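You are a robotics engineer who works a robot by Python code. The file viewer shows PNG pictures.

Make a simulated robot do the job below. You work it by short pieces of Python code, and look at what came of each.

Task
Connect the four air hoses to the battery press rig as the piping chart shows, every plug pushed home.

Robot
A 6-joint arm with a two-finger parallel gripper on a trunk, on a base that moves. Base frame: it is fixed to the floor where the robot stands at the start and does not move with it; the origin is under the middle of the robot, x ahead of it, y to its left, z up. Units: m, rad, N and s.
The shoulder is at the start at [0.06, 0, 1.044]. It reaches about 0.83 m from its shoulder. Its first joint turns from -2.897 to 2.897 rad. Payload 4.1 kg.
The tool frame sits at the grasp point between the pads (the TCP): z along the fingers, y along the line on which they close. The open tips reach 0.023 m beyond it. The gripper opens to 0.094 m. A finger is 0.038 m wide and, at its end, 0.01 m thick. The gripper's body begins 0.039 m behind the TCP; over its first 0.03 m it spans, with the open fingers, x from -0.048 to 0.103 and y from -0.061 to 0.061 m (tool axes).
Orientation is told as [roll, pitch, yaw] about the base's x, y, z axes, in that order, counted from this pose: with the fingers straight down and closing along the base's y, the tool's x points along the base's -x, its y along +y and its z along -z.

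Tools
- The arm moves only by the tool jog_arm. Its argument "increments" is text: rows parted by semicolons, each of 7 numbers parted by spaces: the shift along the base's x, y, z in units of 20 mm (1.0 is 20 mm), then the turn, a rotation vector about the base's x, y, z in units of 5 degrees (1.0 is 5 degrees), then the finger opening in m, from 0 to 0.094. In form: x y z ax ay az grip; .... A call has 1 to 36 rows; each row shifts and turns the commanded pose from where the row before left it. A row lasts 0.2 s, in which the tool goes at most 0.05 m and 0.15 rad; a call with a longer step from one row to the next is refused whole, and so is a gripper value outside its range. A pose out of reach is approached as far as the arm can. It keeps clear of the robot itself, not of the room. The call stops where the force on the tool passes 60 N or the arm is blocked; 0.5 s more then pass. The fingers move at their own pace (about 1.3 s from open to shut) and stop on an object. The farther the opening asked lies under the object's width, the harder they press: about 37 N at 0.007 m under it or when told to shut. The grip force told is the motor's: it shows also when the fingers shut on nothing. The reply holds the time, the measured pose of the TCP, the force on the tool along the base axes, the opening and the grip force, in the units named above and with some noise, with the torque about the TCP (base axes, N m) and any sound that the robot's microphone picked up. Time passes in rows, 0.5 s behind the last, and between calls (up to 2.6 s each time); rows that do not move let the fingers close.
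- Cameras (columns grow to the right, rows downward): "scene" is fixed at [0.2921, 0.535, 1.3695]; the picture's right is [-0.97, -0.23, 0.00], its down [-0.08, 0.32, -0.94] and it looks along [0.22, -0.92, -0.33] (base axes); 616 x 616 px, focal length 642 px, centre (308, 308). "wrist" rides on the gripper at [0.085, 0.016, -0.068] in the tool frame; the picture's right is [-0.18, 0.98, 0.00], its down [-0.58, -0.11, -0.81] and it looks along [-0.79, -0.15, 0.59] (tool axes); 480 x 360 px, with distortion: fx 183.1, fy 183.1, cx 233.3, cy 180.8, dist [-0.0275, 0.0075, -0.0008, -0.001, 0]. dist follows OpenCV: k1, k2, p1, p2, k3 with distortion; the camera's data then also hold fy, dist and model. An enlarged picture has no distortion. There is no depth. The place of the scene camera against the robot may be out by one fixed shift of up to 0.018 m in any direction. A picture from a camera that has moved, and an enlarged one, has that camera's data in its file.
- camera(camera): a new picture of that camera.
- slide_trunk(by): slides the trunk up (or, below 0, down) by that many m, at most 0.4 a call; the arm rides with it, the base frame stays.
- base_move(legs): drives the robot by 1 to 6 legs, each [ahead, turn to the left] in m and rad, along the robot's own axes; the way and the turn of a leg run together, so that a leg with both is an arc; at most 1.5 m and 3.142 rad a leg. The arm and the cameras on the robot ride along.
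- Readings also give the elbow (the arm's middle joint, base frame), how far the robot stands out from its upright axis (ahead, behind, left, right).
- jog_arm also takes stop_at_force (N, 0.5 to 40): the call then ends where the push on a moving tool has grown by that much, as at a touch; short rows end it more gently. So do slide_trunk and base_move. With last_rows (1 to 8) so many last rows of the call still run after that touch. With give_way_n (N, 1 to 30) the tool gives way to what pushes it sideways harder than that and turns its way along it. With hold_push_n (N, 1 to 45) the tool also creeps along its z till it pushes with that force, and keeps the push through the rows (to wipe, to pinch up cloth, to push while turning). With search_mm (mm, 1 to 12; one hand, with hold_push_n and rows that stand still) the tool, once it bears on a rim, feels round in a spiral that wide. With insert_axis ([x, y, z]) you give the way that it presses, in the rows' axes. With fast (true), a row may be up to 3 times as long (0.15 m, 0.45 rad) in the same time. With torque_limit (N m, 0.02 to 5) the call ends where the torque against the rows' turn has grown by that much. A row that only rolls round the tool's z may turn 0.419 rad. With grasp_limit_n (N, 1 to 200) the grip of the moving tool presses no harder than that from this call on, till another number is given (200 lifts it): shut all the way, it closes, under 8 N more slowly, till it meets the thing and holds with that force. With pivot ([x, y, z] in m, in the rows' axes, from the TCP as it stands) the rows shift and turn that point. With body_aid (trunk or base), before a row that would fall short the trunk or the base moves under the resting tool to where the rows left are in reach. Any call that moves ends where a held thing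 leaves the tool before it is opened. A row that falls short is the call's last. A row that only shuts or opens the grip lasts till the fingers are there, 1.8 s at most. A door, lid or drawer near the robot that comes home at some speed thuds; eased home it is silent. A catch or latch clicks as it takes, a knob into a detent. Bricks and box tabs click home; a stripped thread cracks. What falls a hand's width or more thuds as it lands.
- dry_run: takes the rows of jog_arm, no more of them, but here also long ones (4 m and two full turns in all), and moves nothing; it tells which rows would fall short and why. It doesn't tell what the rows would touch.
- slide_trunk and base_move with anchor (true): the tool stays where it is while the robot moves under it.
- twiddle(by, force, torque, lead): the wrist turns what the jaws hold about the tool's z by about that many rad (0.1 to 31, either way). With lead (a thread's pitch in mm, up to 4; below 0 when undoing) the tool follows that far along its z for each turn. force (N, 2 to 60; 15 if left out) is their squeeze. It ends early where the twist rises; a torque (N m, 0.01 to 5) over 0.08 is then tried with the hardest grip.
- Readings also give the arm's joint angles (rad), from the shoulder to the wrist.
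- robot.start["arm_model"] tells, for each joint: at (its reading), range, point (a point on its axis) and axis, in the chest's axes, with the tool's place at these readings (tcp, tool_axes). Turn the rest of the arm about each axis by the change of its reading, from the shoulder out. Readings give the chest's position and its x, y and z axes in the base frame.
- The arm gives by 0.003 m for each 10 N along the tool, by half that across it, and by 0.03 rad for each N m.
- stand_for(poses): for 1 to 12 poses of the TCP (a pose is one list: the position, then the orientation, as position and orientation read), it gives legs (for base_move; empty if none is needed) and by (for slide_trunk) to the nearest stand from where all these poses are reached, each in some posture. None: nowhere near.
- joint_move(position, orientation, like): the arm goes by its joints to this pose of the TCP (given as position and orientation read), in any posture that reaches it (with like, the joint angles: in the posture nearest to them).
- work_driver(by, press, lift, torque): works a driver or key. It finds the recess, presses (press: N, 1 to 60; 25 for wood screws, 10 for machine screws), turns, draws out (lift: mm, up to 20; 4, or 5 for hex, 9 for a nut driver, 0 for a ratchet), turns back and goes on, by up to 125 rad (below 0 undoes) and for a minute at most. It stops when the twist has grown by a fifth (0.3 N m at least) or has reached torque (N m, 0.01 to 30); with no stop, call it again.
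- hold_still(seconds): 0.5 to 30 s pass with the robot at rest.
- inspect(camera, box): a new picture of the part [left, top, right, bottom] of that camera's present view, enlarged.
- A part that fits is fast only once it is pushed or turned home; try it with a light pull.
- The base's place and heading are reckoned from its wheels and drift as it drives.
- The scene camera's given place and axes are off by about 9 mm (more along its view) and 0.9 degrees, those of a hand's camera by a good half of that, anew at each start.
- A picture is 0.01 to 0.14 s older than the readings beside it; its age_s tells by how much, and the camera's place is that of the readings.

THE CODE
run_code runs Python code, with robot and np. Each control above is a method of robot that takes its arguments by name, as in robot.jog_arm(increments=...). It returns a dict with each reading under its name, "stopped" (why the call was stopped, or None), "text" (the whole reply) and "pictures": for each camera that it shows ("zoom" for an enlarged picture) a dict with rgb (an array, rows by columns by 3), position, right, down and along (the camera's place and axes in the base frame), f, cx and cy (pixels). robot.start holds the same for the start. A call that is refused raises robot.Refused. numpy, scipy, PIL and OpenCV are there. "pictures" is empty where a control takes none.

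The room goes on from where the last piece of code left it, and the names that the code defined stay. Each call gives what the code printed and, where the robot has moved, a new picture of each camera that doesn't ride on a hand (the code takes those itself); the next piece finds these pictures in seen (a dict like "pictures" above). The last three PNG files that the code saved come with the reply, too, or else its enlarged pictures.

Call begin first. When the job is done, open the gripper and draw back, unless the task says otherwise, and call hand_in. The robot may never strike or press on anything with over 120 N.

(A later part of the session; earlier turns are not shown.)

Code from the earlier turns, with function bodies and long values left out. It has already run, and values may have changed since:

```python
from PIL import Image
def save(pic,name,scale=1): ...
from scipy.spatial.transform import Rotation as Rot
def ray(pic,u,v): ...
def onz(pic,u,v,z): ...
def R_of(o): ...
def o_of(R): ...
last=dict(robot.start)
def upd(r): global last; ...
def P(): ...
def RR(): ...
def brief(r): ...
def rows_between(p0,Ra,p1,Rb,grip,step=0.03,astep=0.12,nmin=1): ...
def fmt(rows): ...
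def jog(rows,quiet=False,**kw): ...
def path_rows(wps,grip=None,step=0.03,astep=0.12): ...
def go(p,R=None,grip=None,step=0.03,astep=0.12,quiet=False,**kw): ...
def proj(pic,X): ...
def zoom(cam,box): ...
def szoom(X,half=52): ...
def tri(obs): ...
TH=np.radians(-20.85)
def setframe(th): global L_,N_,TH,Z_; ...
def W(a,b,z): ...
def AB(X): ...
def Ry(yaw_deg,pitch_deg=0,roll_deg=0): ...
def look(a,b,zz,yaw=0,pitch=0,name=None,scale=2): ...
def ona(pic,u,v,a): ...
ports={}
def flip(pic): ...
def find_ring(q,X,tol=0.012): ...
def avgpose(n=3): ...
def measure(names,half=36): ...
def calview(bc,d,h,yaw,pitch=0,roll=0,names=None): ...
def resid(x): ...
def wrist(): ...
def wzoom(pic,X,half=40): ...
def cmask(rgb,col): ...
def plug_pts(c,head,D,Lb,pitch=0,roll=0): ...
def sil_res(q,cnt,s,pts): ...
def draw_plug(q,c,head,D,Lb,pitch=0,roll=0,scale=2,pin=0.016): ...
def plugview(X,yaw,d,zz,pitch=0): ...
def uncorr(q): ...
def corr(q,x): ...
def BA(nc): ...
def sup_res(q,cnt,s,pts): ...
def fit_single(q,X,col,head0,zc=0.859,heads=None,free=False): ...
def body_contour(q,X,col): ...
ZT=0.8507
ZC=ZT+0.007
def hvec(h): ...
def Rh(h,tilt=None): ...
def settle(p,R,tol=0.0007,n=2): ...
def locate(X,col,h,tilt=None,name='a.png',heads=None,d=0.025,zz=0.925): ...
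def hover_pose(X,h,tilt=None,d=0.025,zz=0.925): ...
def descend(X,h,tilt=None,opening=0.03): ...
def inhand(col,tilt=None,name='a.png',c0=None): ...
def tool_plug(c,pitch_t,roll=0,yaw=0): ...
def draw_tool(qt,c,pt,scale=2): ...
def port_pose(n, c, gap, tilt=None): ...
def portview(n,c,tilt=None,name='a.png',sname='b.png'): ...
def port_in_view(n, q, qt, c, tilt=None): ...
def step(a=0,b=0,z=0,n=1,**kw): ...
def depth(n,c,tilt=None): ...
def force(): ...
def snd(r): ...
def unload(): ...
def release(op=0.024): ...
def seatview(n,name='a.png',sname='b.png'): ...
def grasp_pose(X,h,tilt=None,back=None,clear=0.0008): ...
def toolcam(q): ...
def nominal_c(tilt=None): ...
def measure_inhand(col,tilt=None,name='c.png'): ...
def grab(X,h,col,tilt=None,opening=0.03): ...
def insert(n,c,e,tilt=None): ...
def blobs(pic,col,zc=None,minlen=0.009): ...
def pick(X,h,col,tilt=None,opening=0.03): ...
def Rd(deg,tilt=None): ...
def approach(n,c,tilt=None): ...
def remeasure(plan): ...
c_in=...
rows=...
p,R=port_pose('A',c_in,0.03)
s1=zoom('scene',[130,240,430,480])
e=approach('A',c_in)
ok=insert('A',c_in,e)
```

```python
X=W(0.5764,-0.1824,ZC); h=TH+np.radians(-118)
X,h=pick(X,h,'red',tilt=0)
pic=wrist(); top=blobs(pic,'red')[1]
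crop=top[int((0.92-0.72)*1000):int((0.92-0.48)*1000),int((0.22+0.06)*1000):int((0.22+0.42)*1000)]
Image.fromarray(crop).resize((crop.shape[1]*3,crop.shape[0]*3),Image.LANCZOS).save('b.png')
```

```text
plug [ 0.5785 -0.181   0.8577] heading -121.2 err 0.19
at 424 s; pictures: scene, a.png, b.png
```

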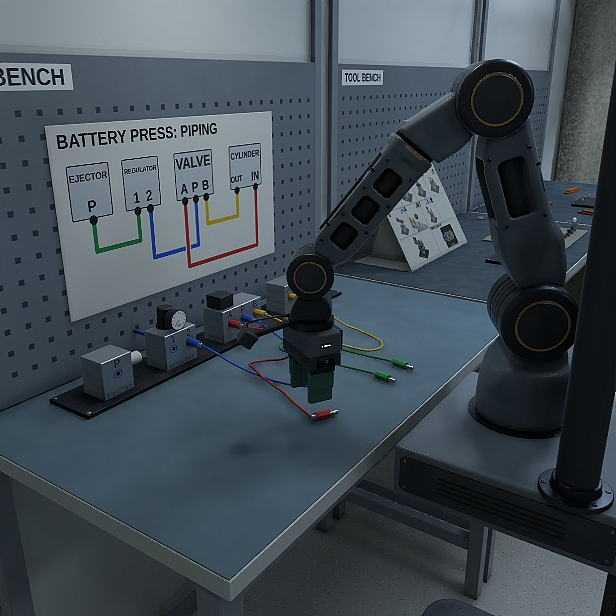

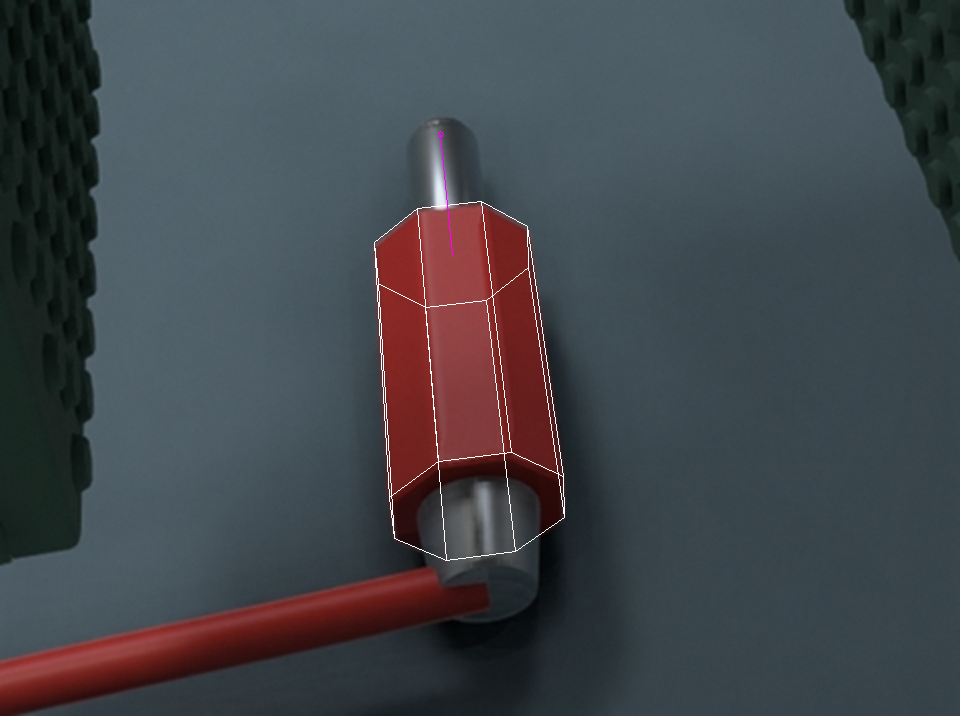

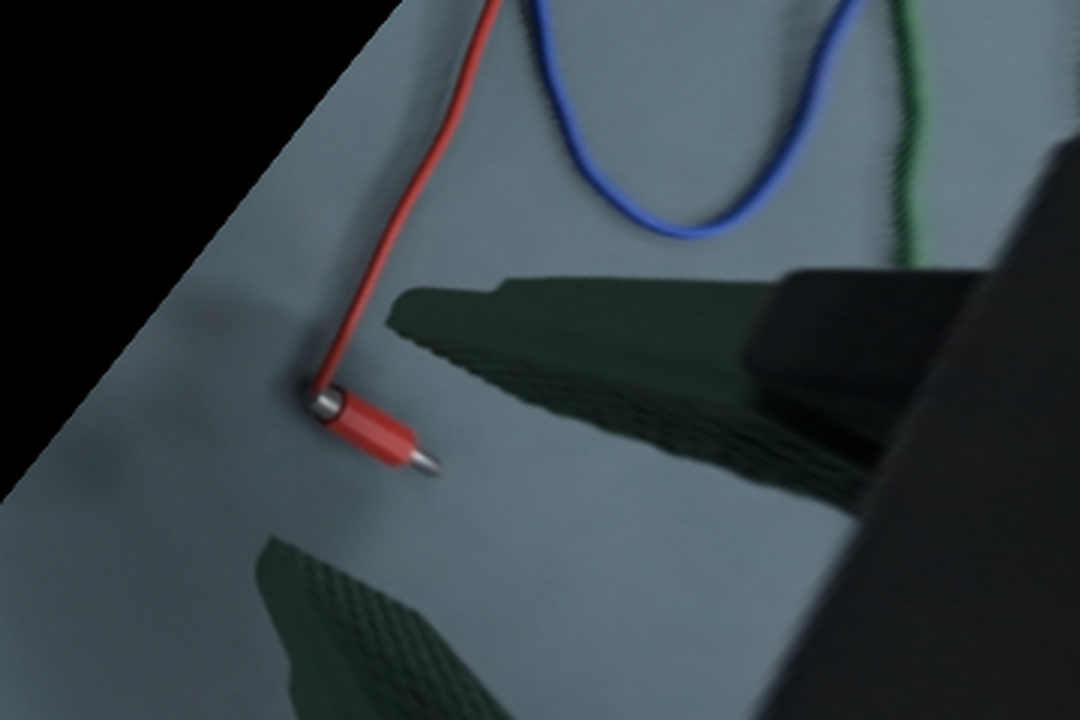

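```python
def reorient(X,h,ht,dturn,pre=None):
    # temporary upright grip with the fingers ahead of the tail; turn about the tail; set down
    p=np.array(X)+hvec(h)*0.007; p[2]=ZT+0.023+0.001; R=Rh(ht,0)
    jog(path_rows((pre or [])+[(p+[0,0,0.06],R),(p+[0,0,0.025],R)],grip=0.028),quiet=True)
    r=go(p+[0,0,0.004],R,step=0.005,quiet=True,stop_at_force=4)
    if r['stopped']: return None
    r=go(p,R,step=0.002,stop_at_force=4); print('err',(p-P())*1e3)
    if r['stopped']: return None
    jog([[0,0,0,0,0,0,0.0]],quiet=True); r=jog([[0,0,0,0,0,0,0.0]]*2)
    tail=np.array(X)-hvec(h)*0.020; p0=P(); wps=[(p0+[0,0,0.005],R)]
    for s in np.linspace(0,1,9)[1:]:
        Q=Rot.from_rotvec([0,0,dturn*s]).as_matrix(); q=tail+Q@(p0-tail); q[2]=p0[2]+0.005; wps.append((q,Q@R))
    jog(path_rows(wps,astep=0.09),quiet=True)
    r=jog([[0,0,-0.05,0,0,0,0.0]]*7,stop_at_force=2)
    jog([[0,0,0,0,0,0,0.026]],quiet=True); jog([[0,0,0,0,0,0,0.026]],quiet=True)
    go(P()+[0,0,0.06],step=0.015,quiet=True)
    return tail+hvec(h+dturn)*0.020,h+dturn
out=reorient(X,h,h+np.pi,np.radians(-80),pre=[(W(0.60,-0.18,0.96),Ry(-30))])
print(out and (AB(out[0]),np.degrees(out[1]-TH)))
if out:
    X,h=out; h=h+2*np.pi
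    jog(path_rows([(W(0.60,-0.16,0.95),Ry(70)),hover_pose(X,h)],grip=0.05),quiet=True)
    X,h=pick(X,h,'red')
```

```text
t 432.1 pos [0.4673, -0.3839, 0.8752] ori [0.005, 0.006, 0.651] F [0.4, 0.4, -0.1] T [-0.03, 0.0, 0.0] gap 0.028 gf 0.0 stop None
    joints allow a turn about the tool's z of: [3.491, -2.443]
err [-0.0575  0.258  -0.5   ]
t 433.3 pos [0.4673, -0.3839, 0.8751] ori [0.005, 0.006, 0.651] F [-0.3, 0.9, -0.1] T [-0.02, 0.0, 0.01] gap 0.0128 gf 36.7 stop None
    mean force: [0.41, 0.13, -0.17] | joints allow a turn about the tool's z of: [3.491, -2.443]
t 439.1 pos [0.4696, -0.3489, 0.875] ori [-0.003, -0.002, -0.739] F [0.0, -0.1, 0.3] T [-0.01, 0.03, 0.0] gap 0.0128 gf 36.4 stop stopped in row 7: the force on the tool changed by as much as was asked; the commanded pose now lies on the row's line, as far along as the tool got
    joints allow a turn about the tool's z of: [1.92, -4.014] | stopped in row 7: the force on the tool changed by as much as was asked; the commanded pose now lies on the row's line, as far along as the tool got
(array([ 0.5703, -0.1566,  0.8577]), np.float64(-201.19914923514375))
plug [ 0.5735 -0.1592  0.8577] heading 159.5 err 0.37
at 448 s; pictures: scene, a.png
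```

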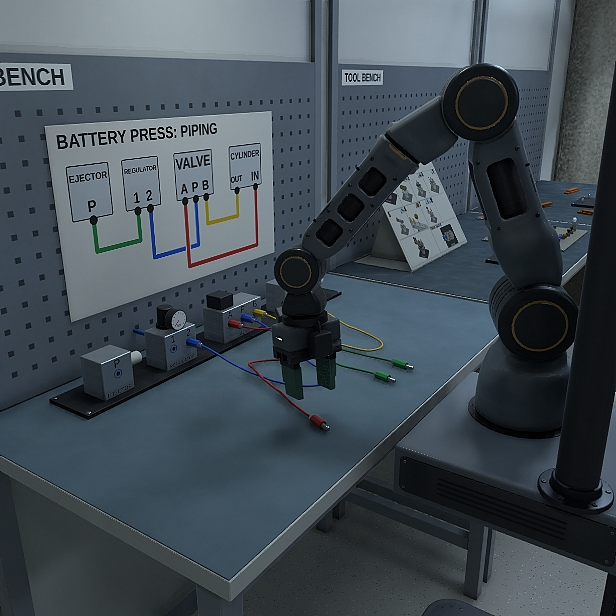

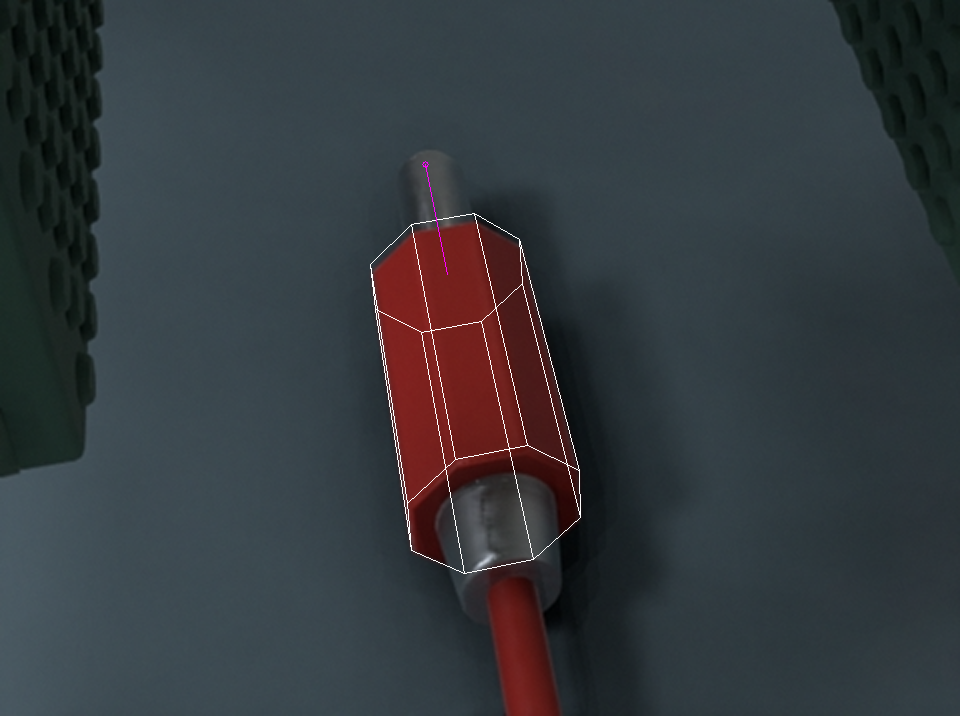

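```python
ok=grab(X,h,'red')
if ok:
    go(P()+[0,0,0.04],step=0.015,quiet=True)
    c_in=measure_inhand('red')
    rows=path_rows([(W(0.61,-0.19,1.05),Rd(159)),(W(0.72,-0.30,1.22),Rd(159))],step=0.018,astep=0.08)
    jog(rows); s1=zoom('scene',[130,120,470,460]); save(s1,'a.png')
    rows=path_rows([(W(0.74,-0.33,1.23),Rd(80)),(W(0.78,-0.40,1.22),Rd(0))],step=0.018,astep=0.08)
    jog(rows); s1=zoom('scene',[130,120,470,460]); save(s1,'b.png')
```

```text
grasp err (along,left,up) mm [-0.4  0.6  0.7]
t 451.8 pos [0.485, -0.3646, 0.8759] ori [0.003, -0.125, 2.412] F [0.1, 0.0, -0.7] T [0.02, -0.03, 0.0] gap 0.03 gf 0.1 stop None
    joints allow a turn about the tool's z of: [5.411, -0.524]
  err now [-0.5 -1.6 -1.1]
t 453.8 pos [0.4835, -0.366, 0.8775] ori [-0.004, -0.118, 2.413] F [-0.3, 0.0, 0.7] T [-0.01, -0.04, -0.03] gap 0.0129 gf 36.8 stop None
    mean force: [0.33, 0.29, -0.11] | joints allow a turn about the tool's z of: [5.411, -0.524]
in-hand: edge shift mm 0.4 c [-9.7 -0.7 20.1]
t 459.5 pos [0.5614, -0.5428, 1.2201] ori [0.002, -0.124, 2.403] F [-0.8, -0.8, 0.9] T [0.01, 0.03, -0.02] gap 0.0129 gf 37.3 stop None
    joints allow a turn about the tool's z of: [5.585, -0.175]
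t 467.4 pos [0.5811, -0.6546, 1.2208] ori [-0.004, -0.12, -0.37] F [-0.4, -0.2, 0.1] T [-0.04, -0.05, 0.02] gap 0.0129 gf 37.2 stop None
    joints allow a turn about the tool's z of: [3.142, -2.793]
at 467 s; pictures: scene, c.png, a.png, b.png
```

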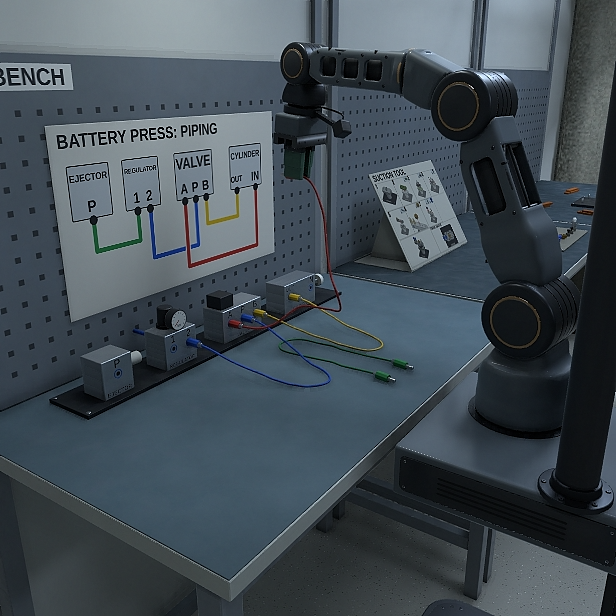

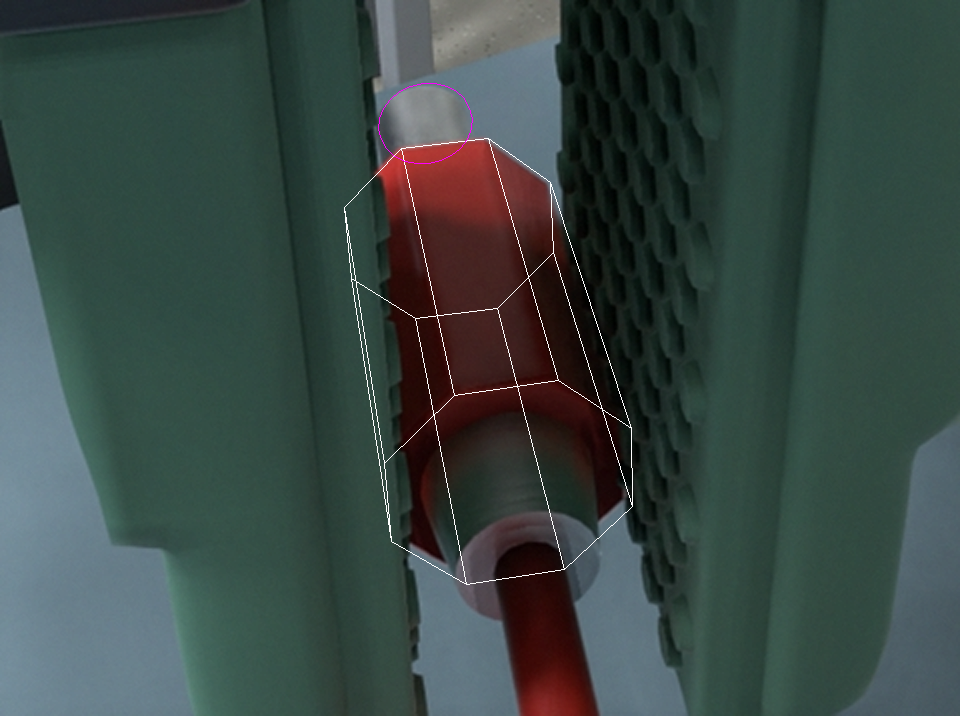

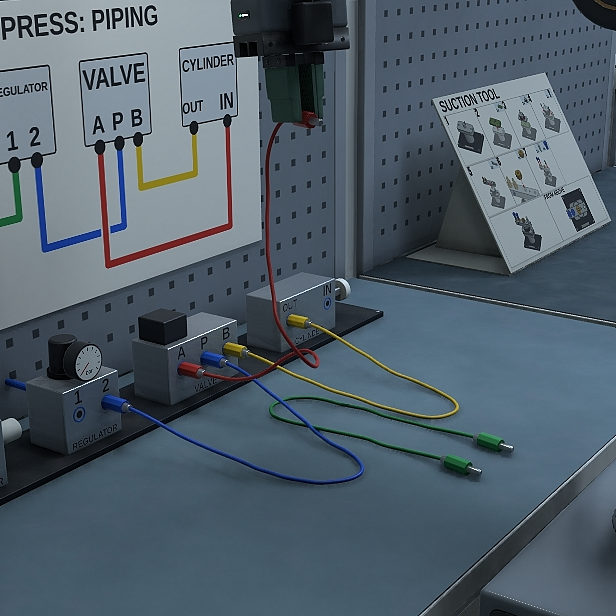

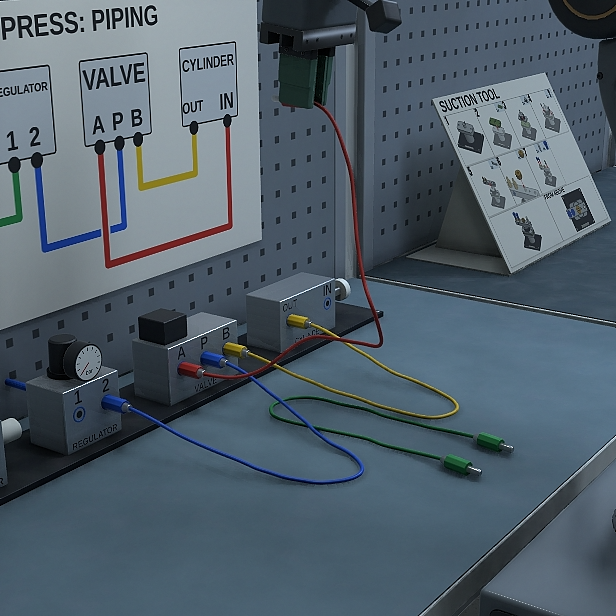

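```python
p,R=port_pose('IN',c_in,0.03)
print(robot.dry_run(increments=fmt(path_rows([(p,R),port_pose('IN',c_in,-0.024)])))['text'])
jog(path_rows([(W(0.74,-0.58,1.10),Rd(0)),(W(0.76,-0.625,0.98),Rd(0)),(W(0.81,-0.623,0.935),Rd(0)),(p,R)],step=0.015,astep=0.08))
s1=zoom('scene',[180,220,440,440]); save(s1,'d.png')
e=approach('IN',c_in)
```

```text
every row is in reach
t 474.1 pos [0.551, -0.8832, 0.9163] ori [-0.003, -0.121, -0.371] F [0.3, 0.4, -0.5] T [0.05, -0.02, 0.0] gap 0.0129 gf 37.2 stop None
    joints allow a turn about the tool's z of: [3.491, -2.443]
ring px 1637 r [6.71 7.64 8.49] shift [-0.49 -1.58]  port from tip (ahead,left,up) mm [12.86  0.43 -1.17]
ring px 1571 r [6.73 7.66 8.49] shift [-0.73 -1.62]  port from tip (ahead,left,up) mm [ 9.99  0.9  -1.15]
ori [0.001, -0.127, -0.381]
at 476 s; pictures: scene, d.png, a.png, b.png
```

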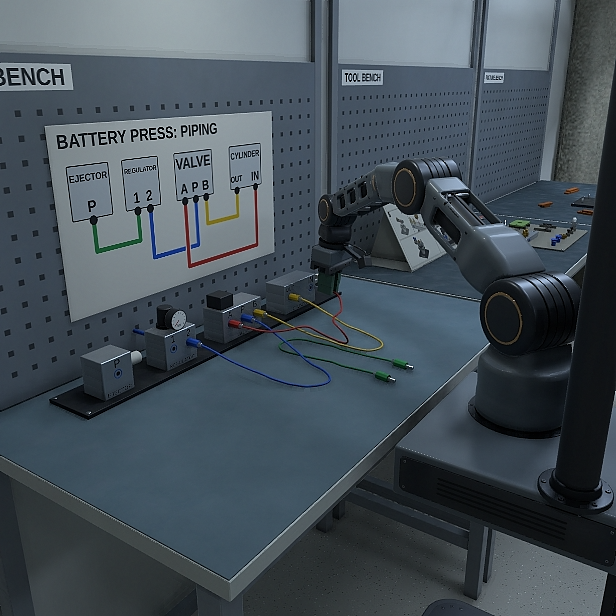

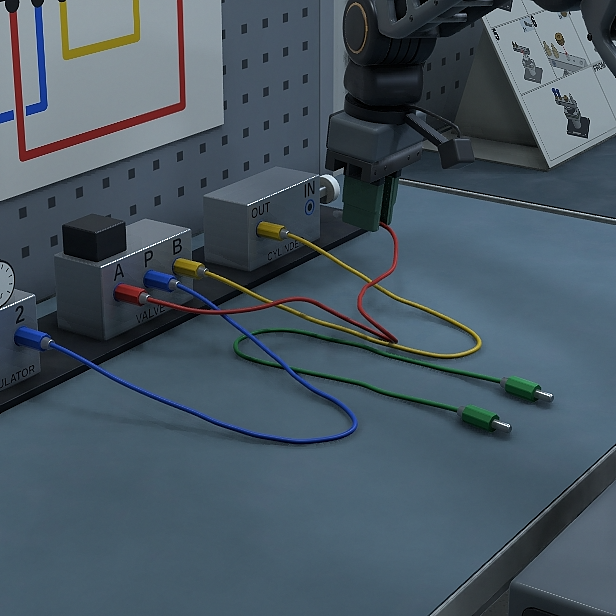

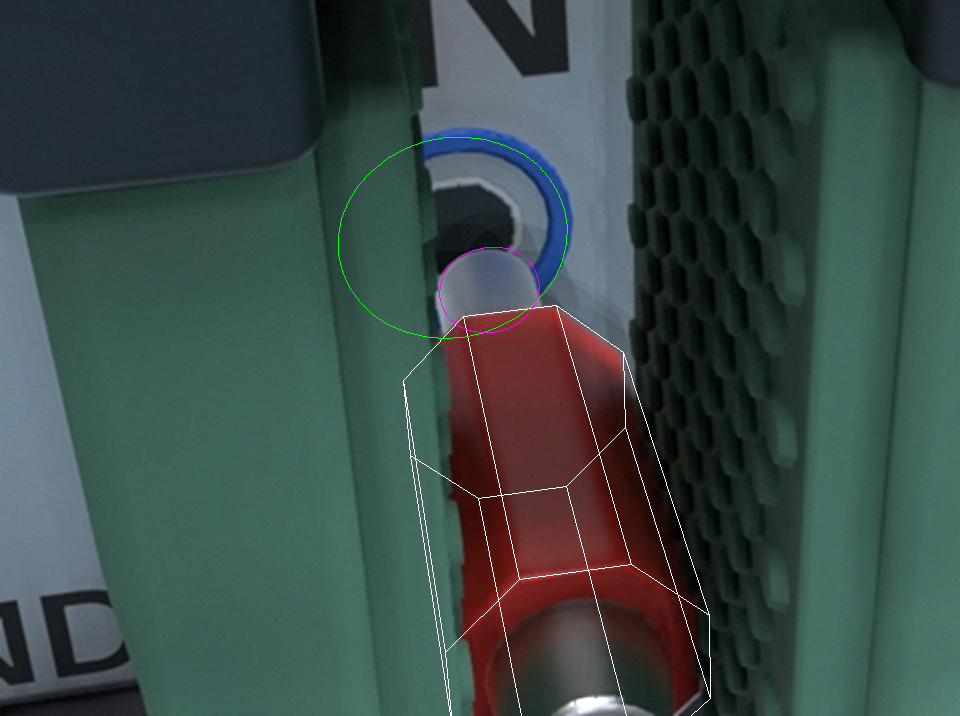

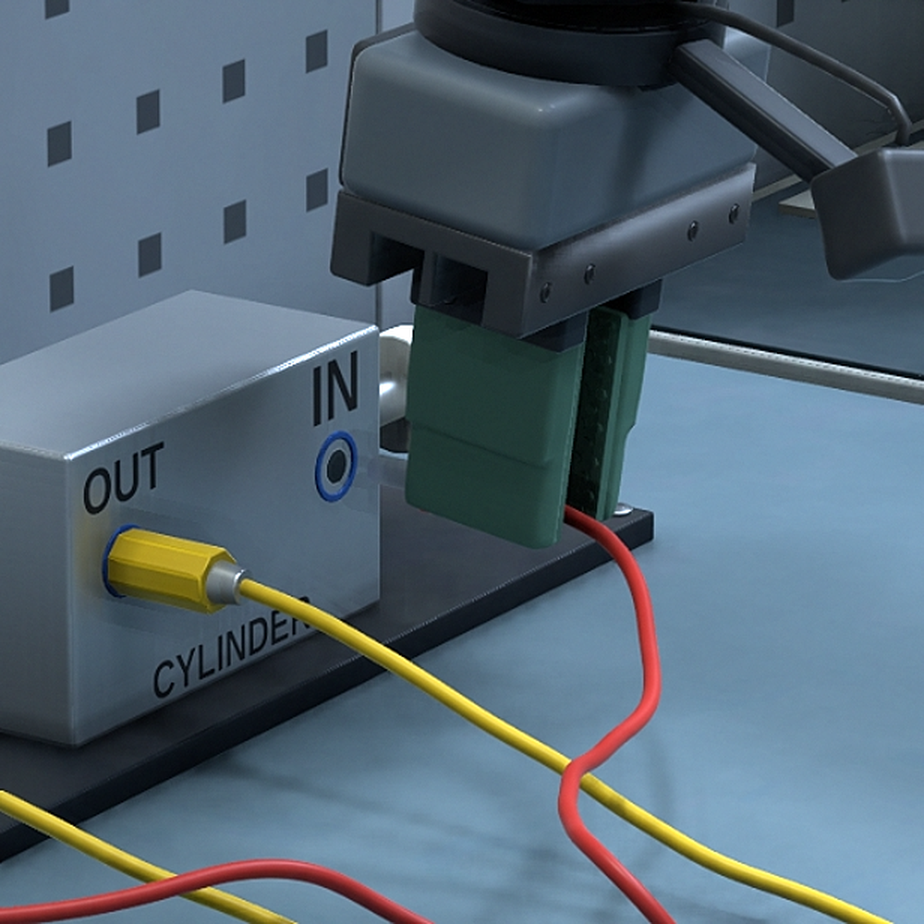

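```python
ok=insert('IN',c_in,e); print(ok)
if ok:
    release()
    go(W(0.85,-0.57,0.99),Ry(-75),grip=0.07,quiet=True)
    pic=wrist(); q=wzoom(pic,ports['IN']-N_*0.012,34); save(q,'b.png',2)
    jog(path_rows([(W(0.68,-0.42,1.13),Ry(0,20))],grip=0.094),quiet=True)
    pic=wrist(); save(pic,'a.png',2); print(blobs(pic,'green')[0])
else:
    q,qt,z=portview('IN',c_in)
```

```text
tip in port (depth,left,up) mm [-8.9 -0.6 -0.4]  F(a,b,z) [ 0.1 -0.3 -0.1]
   tip in port (depth,left,up) mm [ 5.6 -1.4 -1. ]  F(a,b,z) [-3.7 -0.8  0.3]
   tip in port (depth,left,up) mm [ 5.5 -1.6 -0.2]  F(a,b,z) [-5.5 -0.5  0.3]
   tip in port (depth,left,up) mm [ 9.2 -2.4 -0.9]  F(a,b,z) [-3.4 -0.6  0.6]
   tip in port (depth,left,up) mm [10.4 -2.  -2.2]  F(a,b,z) [-4.7 -0.6 -0.4]
   tip in port (depth,left,up) mm [10.9 -1.  -0.8]  F(a,b,z) [-8.7  1.1  0.8]
   tip in port (depth,left,up) mm [11.  -1.1 -0.7]  F(a,b,z) [-10.    0.6   1. ]
   tip in port (depth,left,up) mm [11.1 -2.8 -1.8]  F(a,b,z) [-12.2   0.4  -0.6]
   tip in port (depth,left,up) mm [11.7 -1.6 -0.8]  F(a,b,z) [-14.6   0.5   0.6]
   >> ['heard: snap']
   tip in port (depth,left,up) mm [15.2 -0.7 -0.5]  F(a,b,z) [-11.7   0.1   0.7]
   tip in port (depth,left,up) mm [15.4 -0.7 -0.5]  F(a,b,z) [-11.8  -0.8  -0.9]
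   tip in port (depth,left,up) mm [15.4 -0.5 -1. ]  F(a,b,z) [-16.2  -0.   -0.4]
   tip in port (depth,left,up) mm [15.4 -0.5 -1.1]  F(a,b,z) [-20.7   1.5   1. ]
   tip in port (depth,left,up) mm [15.4 -0.5 -1.1]  F(a,b,z) [-24.8   2.2   1. ]
pull test
   tip in port (depth,left,up) mm [15.4 -0.5 -0.9]  F(a,b,z) [ 3.6 -2.3 -1.7]
True
unloaded [-0.8 -0.7  0.4]
t 505.1 pos [0.5692, -0.8917, 0.9777] ori [0.001, -0.123, -0.382] F [-0.5, -0.6, -0.3] T [0.0, 0.0, 0.0] gap 0.0241 gf 0.1 stop None
    joints allow a turn about the tool's z of: [3.491, -2.443]
[(array([ 0.5649, -0.431 ]), 169.5, 282)]
at 510 s; pictures: scene, b.png, a.png
```

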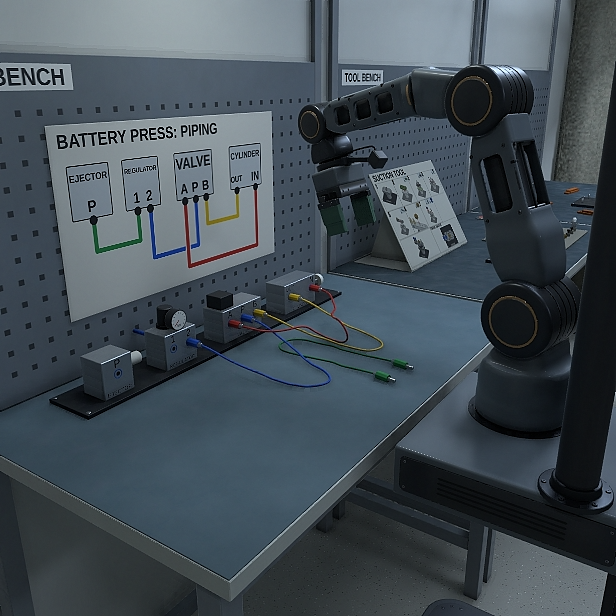

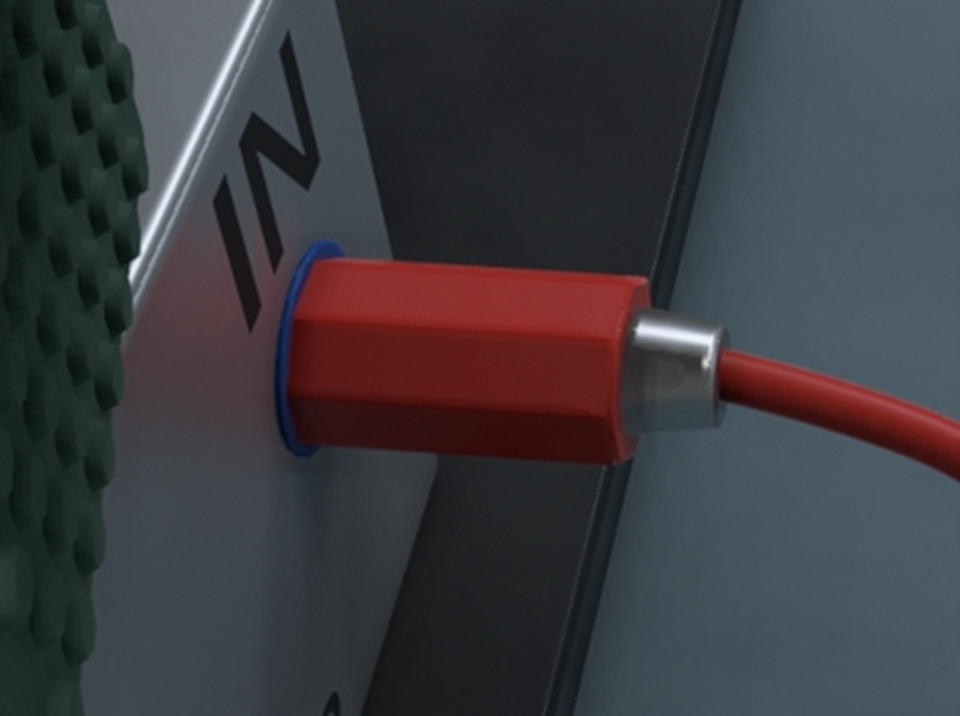

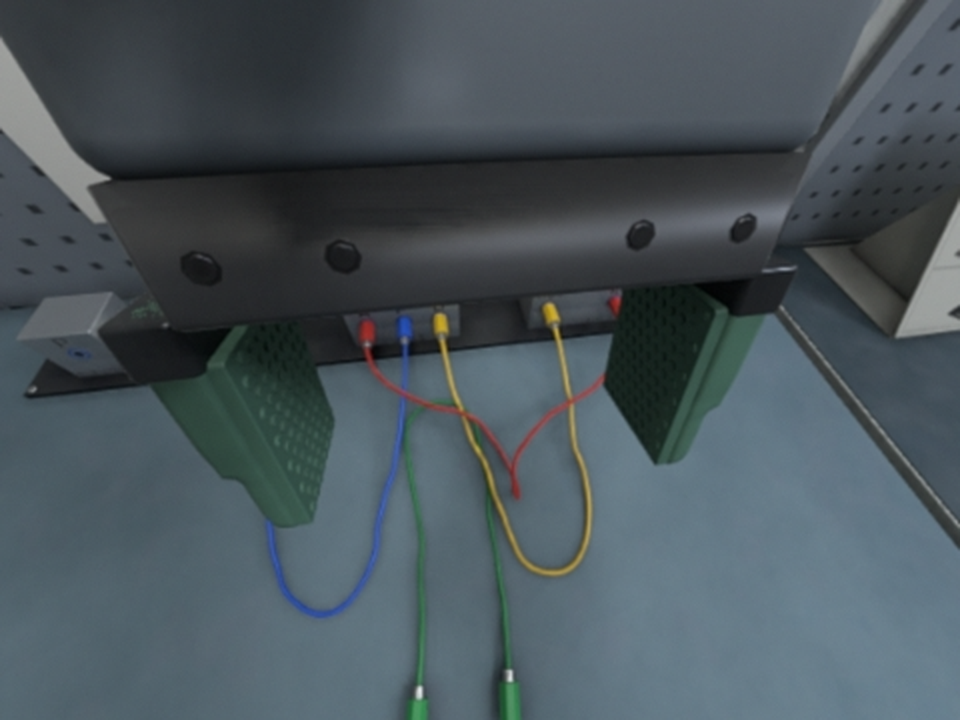

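```python
X=W(0.564,-0.430,ZC); h=TH+np.radians(-176)
rows=path_rows([(W(0.64,-0.43,1.04),Ry(-80)),(W(0.61,-0.43,0.98),Rh(h)),hover_pose(X,h)],grip=0.05,astep=0.13)
print(len(rows),robot.dry_run(increments=fmt(rows[:36]))['text'])
jog(rows)
X,h=pick(X,h,'green')
save(wrist(),'b.png',2)
```

```text
27 every row is in reach
t 516.3 pos [0.3943, -0.6136, 0.925] ori [0.001, -0.122, 2.836] F [-0.2, -0.4, 0.0] T [0.03, -0.03, -0.02] gap 0.0497 gf 0.0 stop None
    joints allow a turn about the tool's z of: [0.175, -5.76]
plug [ 0.5654 -0.4294  0.8577] heading -187.5 err 0.32
plug [ 0.5636 -0.429   0.8577] heading -187.8 err 0.32
at 518 s; pictures: scene, a.png, b.png
```

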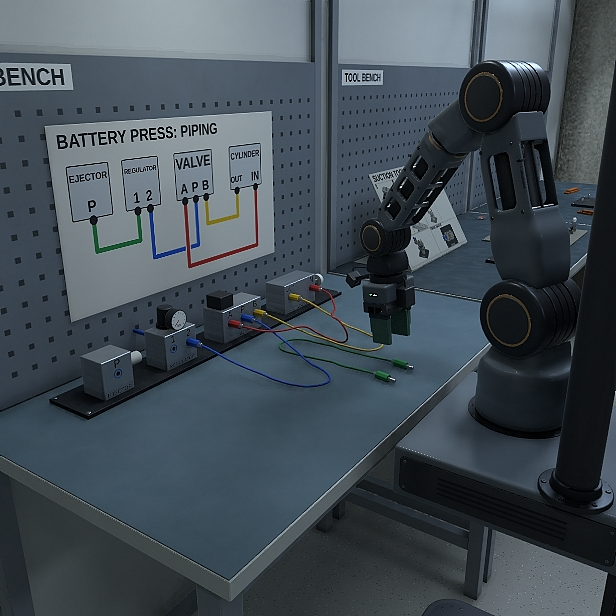

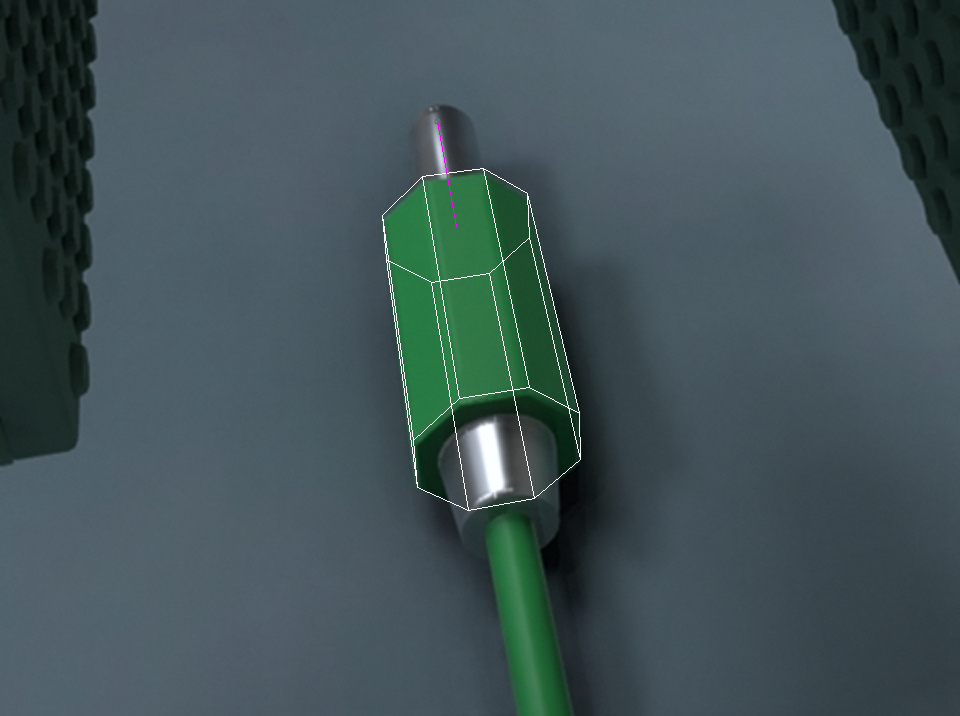

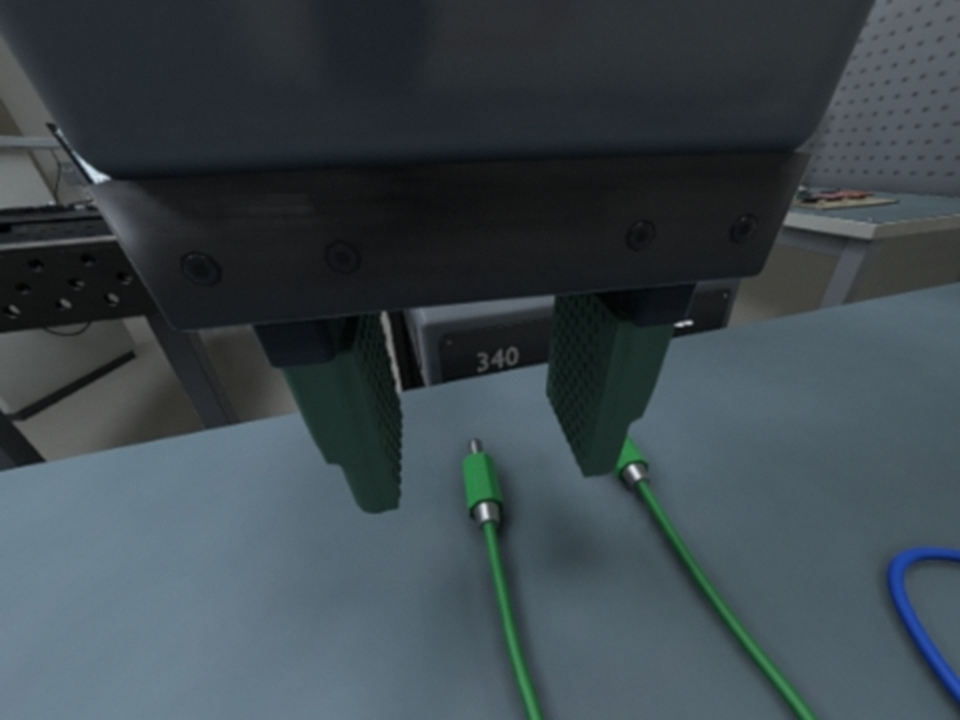

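```python
print(last['joint angles'],robot.dry_run(increments=fmt(path_rows([grasp_pose(X,h)])))['text'])
ok=grab(X,h,'green')
if ok:
    go(P()+[0,0,0.03],step=0.015,quiet=True)
    c_in=measure_inhand('green')
    rows=path_rows([(W(0.55,-0.43,0.95),Rd(-175)),(W(0.56,-0.42,1.10),Rd(-160)),(W(0.58,-0.40,1.21),Rd(-140))],step=0.015,astep=0.08)
    print(len(rows),robot.dry_run(increments=fmt(rows[:36]))['text'])
    jog(rows); s1=zoom('scene',[160,140,480,460]); save(s1,'a.png')
```

```text
[0.342, 0.164, 0.0, 2.321, -0.037, 0.775, 2.962] every row is in reach
grasp err (along,left,up) mm [-2.1  0.1 -0.6]
t 521.5 pos [0.3772, -0.6096, 0.8772] ori [0.001, -0.117, 2.631] F [-0.1, -0.8, 0.2] T [0.02, 0.0, 0.02] gap 0.0297 gf 0.1 stop None
    joints allow a turn about the tool's z of: [0.0, -5.934]
  err now [1.9 0.8 0.8]
t 523.9 pos [0.381, -0.6109, 0.8755] ori [0.003, -0.134, 2.632] F [-0.1, 0.4, 0.7] T [0.01, 0.01, 0.02] gap 0.0128 gf 37.3 stop None
    mean force: [0.28, -0.03, 0.2] | joints allow a turn about the tool's z of: [0.0, -5.934]
in-hand: edge shift mm -0.4 c [-9.4 -0.7 20.4]
23 every row is in reach
t 529.9 pos [0.3953, -0.5833, 1.2132] ori [0.0, -0.122, -2.818] F [-0.5, 0.1, 0.2] T [-0.01, 0.03, 0.0] gap 0.0128 gf 36.9 stop None
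    joints allow a turn about the tool's z of: [0.698, -5.236]
at 530 s; pictures: scene, c.png, a.png
```

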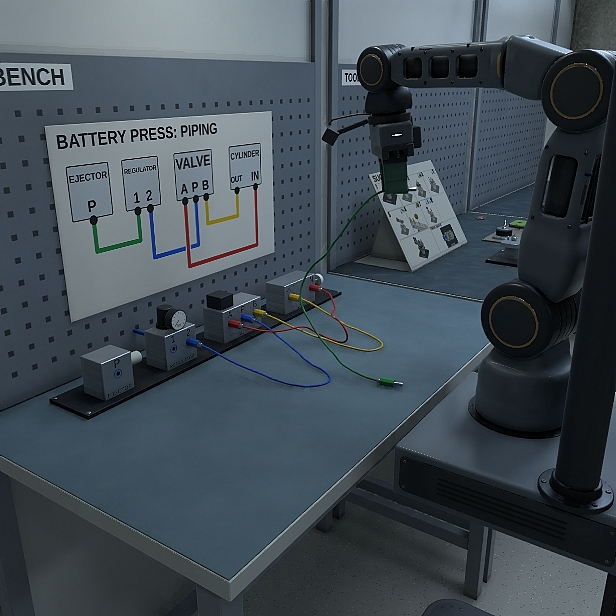

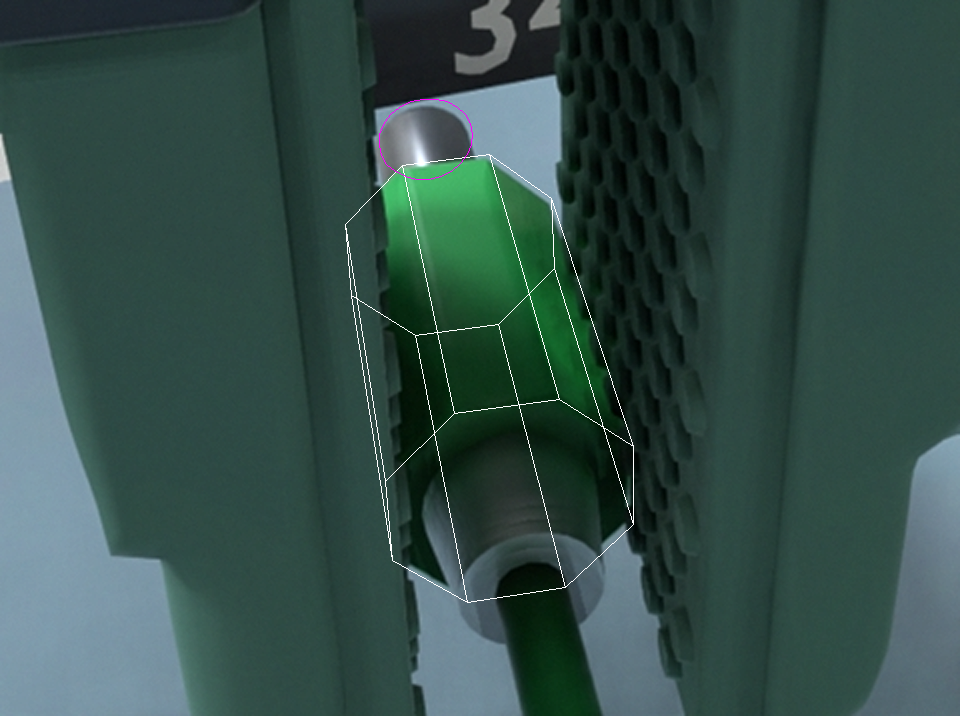

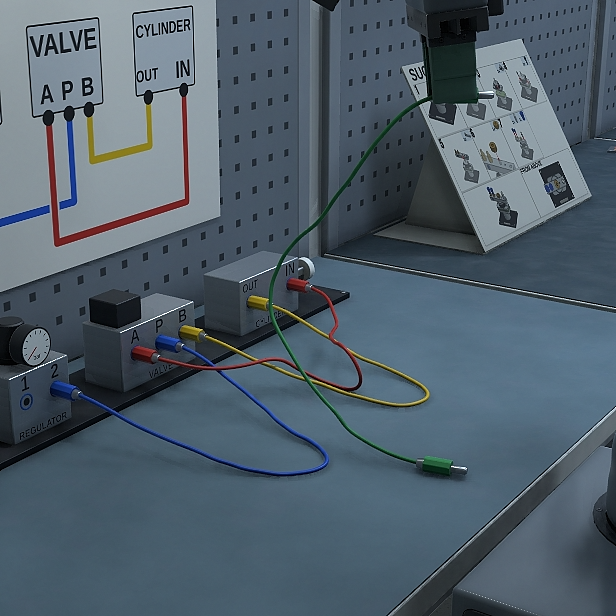

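```python
p,R=port_pose('E',c_in,0.03)
print(robot.dry_run(increments=fmt(path_rows([(W(0.7,-0.2,1.1),Rd(-70)),(p,R),port_pose('E',c_in,-0.024)],step=0.045,astep=0.14)))['text'])
jog(path_rows([(W(0.62,-0.32,1.20),Rd(-70)),(W(0.68,-0.2,1.15),Rd(-10)),(W(0.68,-0.02,1.02),Rd(0)),(W(0.72,0.0,0.95),Rd(0))],step=0.018,astep=0.08))
s1=zoom('scene',[80,220,420,520]); save(s1,'c.png')
jog(path_rows([(W(0.80,-0.043,0.925),Rd(0)),(p,R)],step=0.015,astep=0.08))
e=approach('E',c_in)
```

```text
every row is in reach
t 540.6 pos [0.6695, -0.2632, 0.947] ori [-0.004, -0.125, -0.368] F [0.3, -0.2, -0.4] T [0.01, -0.02, 0.02] gap 0.0128 gf 37.1 stop None
    joints allow a turn about the tool's z of: [2.269, -3.665]
t 543.1 pos [0.7624, -0.345, 0.9199] ori [0.0, -0.118, -0.373] F [0.3, -1.1, -0.3] T [0.01, 0.0, 0.0] gap 0.0128 gf 37.1 stop None
    joints allow a turn about the tool's z of: [2.443, -3.491]
ring px 1833 r [6.71 7.61 8.46] shift [ 1.24 -0.26]  port from tip (ahead,left,up) mm [12.65  0.07  0.49]
ring px 1805 r [6.71 7.64 8.47] shift [ 0.23 -0.85]  port from tip (ahead,left,up) mm [8.98 0.03 0.31]
ori [0.0, -0.12, -0.371]
at 545 s; pictures: scene, c.png, a.png, b.png
```

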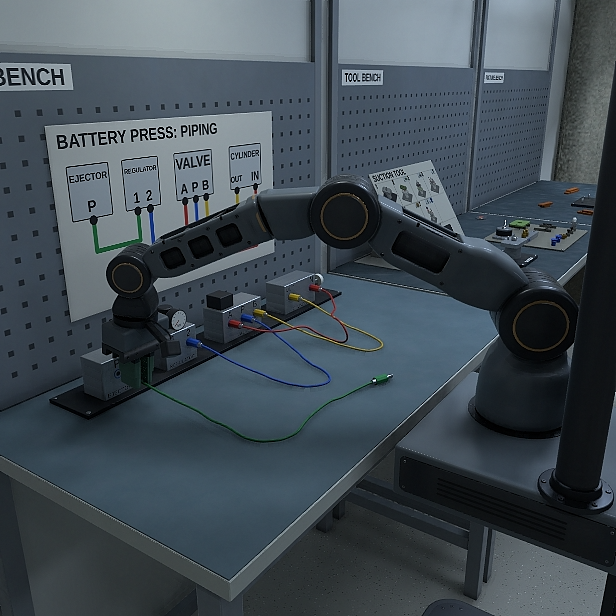

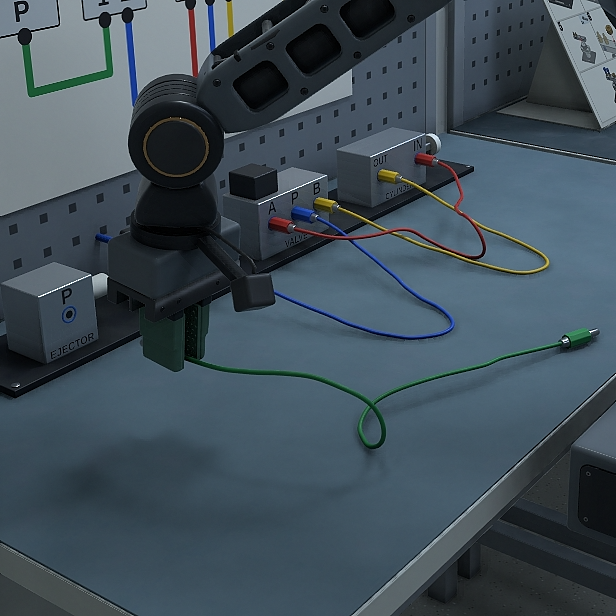

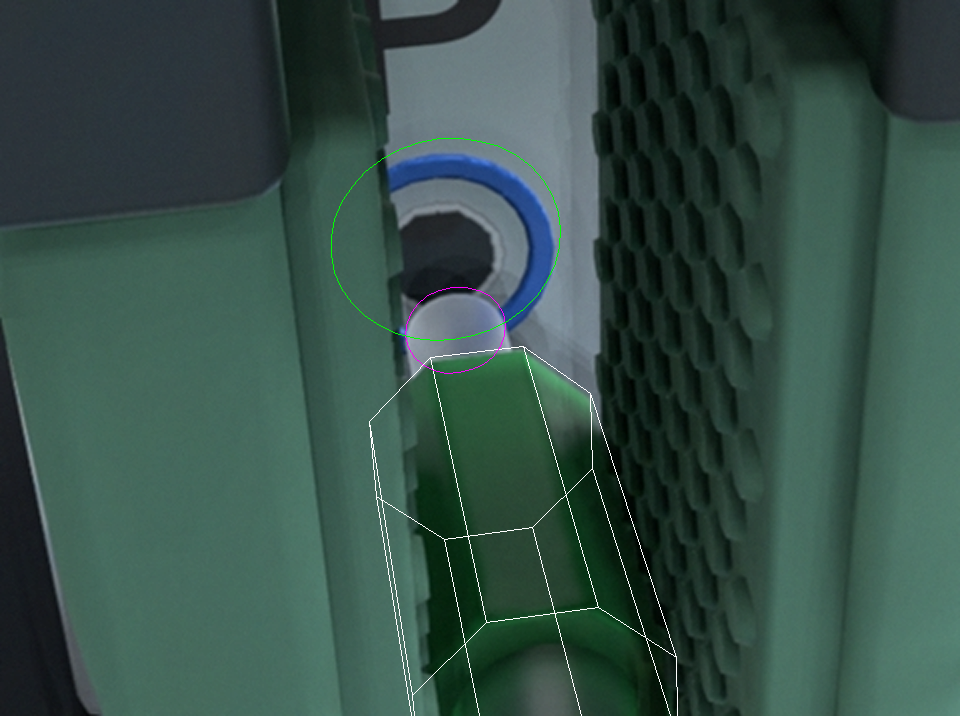

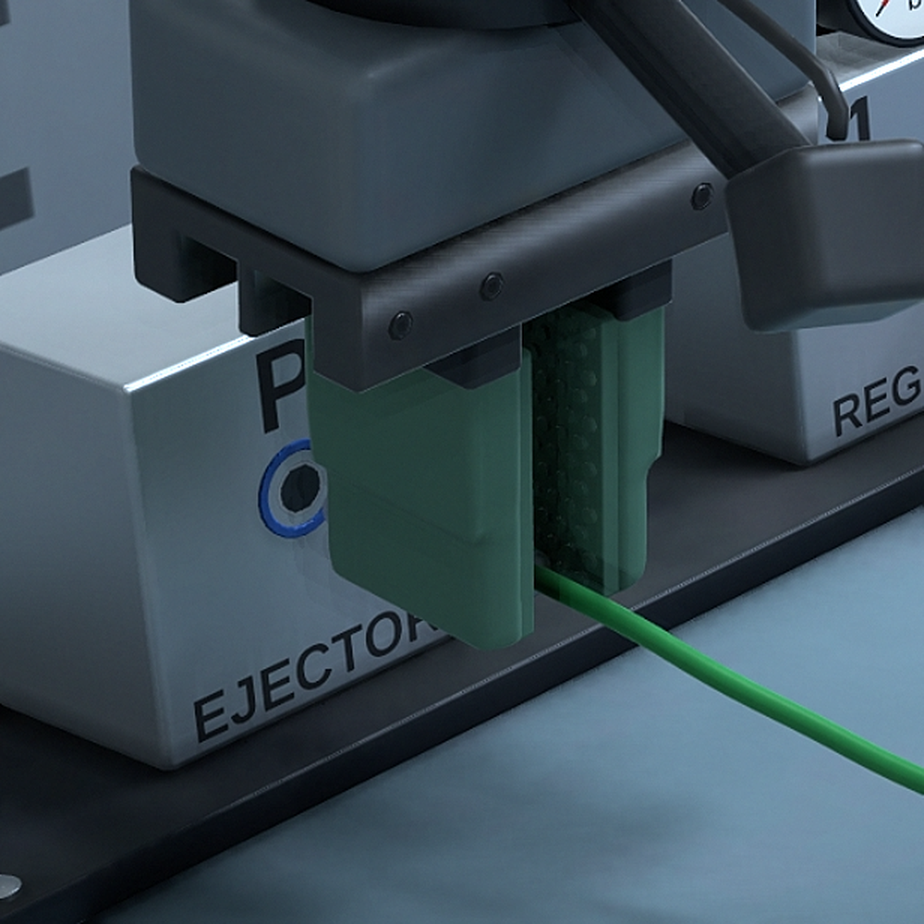

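```python
ok=insert('E',c_in,e); print(ok)
if ok:
    release()
    go(W(0.84,-0.10,0.99),Ry(65),grip=0.07,quiet=True)
    pic=wrist(); q=wzoom(pic,ports['E']-N_*0.012,34); save(q,'b.png',2)
    jog(path_rows([(W(0.72,-0.20,1.04),Ry(-20)),(W(0.58,-0.32,0.98),Ry(-100))],grip=0.094),quiet=True)
    pic=wrist(); save(pic,'a.png',2); print(blobs(pic,'green')[0])
else:
    q,qt,z=portview('E',c_in)
```

```text
tip in port (depth,left,up) mm [-7.2  1.   0.3]  F(a,b,z) [-1.   0.5  0.8]
   tip in port (depth,left,up) mm [ 4.   0.8 -1.2]  F(a,b,z) [-4.6 -0.2  2.4]
   tip in port (depth,left,up) mm [ 5.7  0.9 -0.6]  F(a,b,z) [-5.7  0.3  0.8]
   tip in port (depth,left,up) mm [ 7.2  0.6 -0.8]  F(a,b,z) [-4.1 -0.5  0.6]
   tip in port (depth,left,up) mm [ 8.8  0.9 -0.8]  F(a,b,z) [-5.9 -0.4  0.2]
   tip in port (depth,left,up) mm [10.   1.4 -0.8]  F(a,b,z) [-8.7 -1.5  0.9]
   tip in port (depth,left,up) mm [10.3  1.4 -0.7]  F(a,b,z) [-10.3  -1.6   0.9]
   tip in port (depth,left,up) mm [11.2 -0.   0.8]  F(a,b,z) [-13.1  -1.3   1.4]
   tip in port (depth,left,up) mm [11.3  0.4  0.3]  F(a,b,z) [-16.   -0.9   1.6]
   tip in port (depth,left,up) mm [13.6 -0.3 -0.9]  F(a,b,z) [-12.2  -0.    0.2]
   >> ['heard: snap']
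   tip in port (depth,left,up) mm [15.2  0.9 -1.3]  F(a,b,z) [-12.9  -0.4  -0.9]
   tip in port (depth,left,up) mm [15.2  0.8 -1.3]  F(a,b,z) [-15.8  -0.3   1.2]
   tip in port (depth,left,up) mm [15.3  0.9 -1.4]  F(a,b,z) [-22.   -1.6   0.2]
   tip in port (depth,left,up) mm [15.3  0.8 -1.3]  F(a,b,z) [-26.1  -1.3   1.6]
pull test
   tip in port (depth,left,up) mm [15.3  0.9 -1.1]  F(a,b,z) [ 4.3  3.1 -2. ]
True
unloaded [-0.3  0.1 -0.1]
t 573.6 pos [0.7828, -0.3501, 0.9775] ori [0.001, -0.119, -0.371] F [-0.2, 1.0, -0.8] T [0.0, 0.03, 0.02] gap 0.0238 gf 0.1 stop None
    joints allow a turn about the tool's z of: [2.443, -3.491]
[]
at 582 s; pictures: scene, b.png, a.png
```

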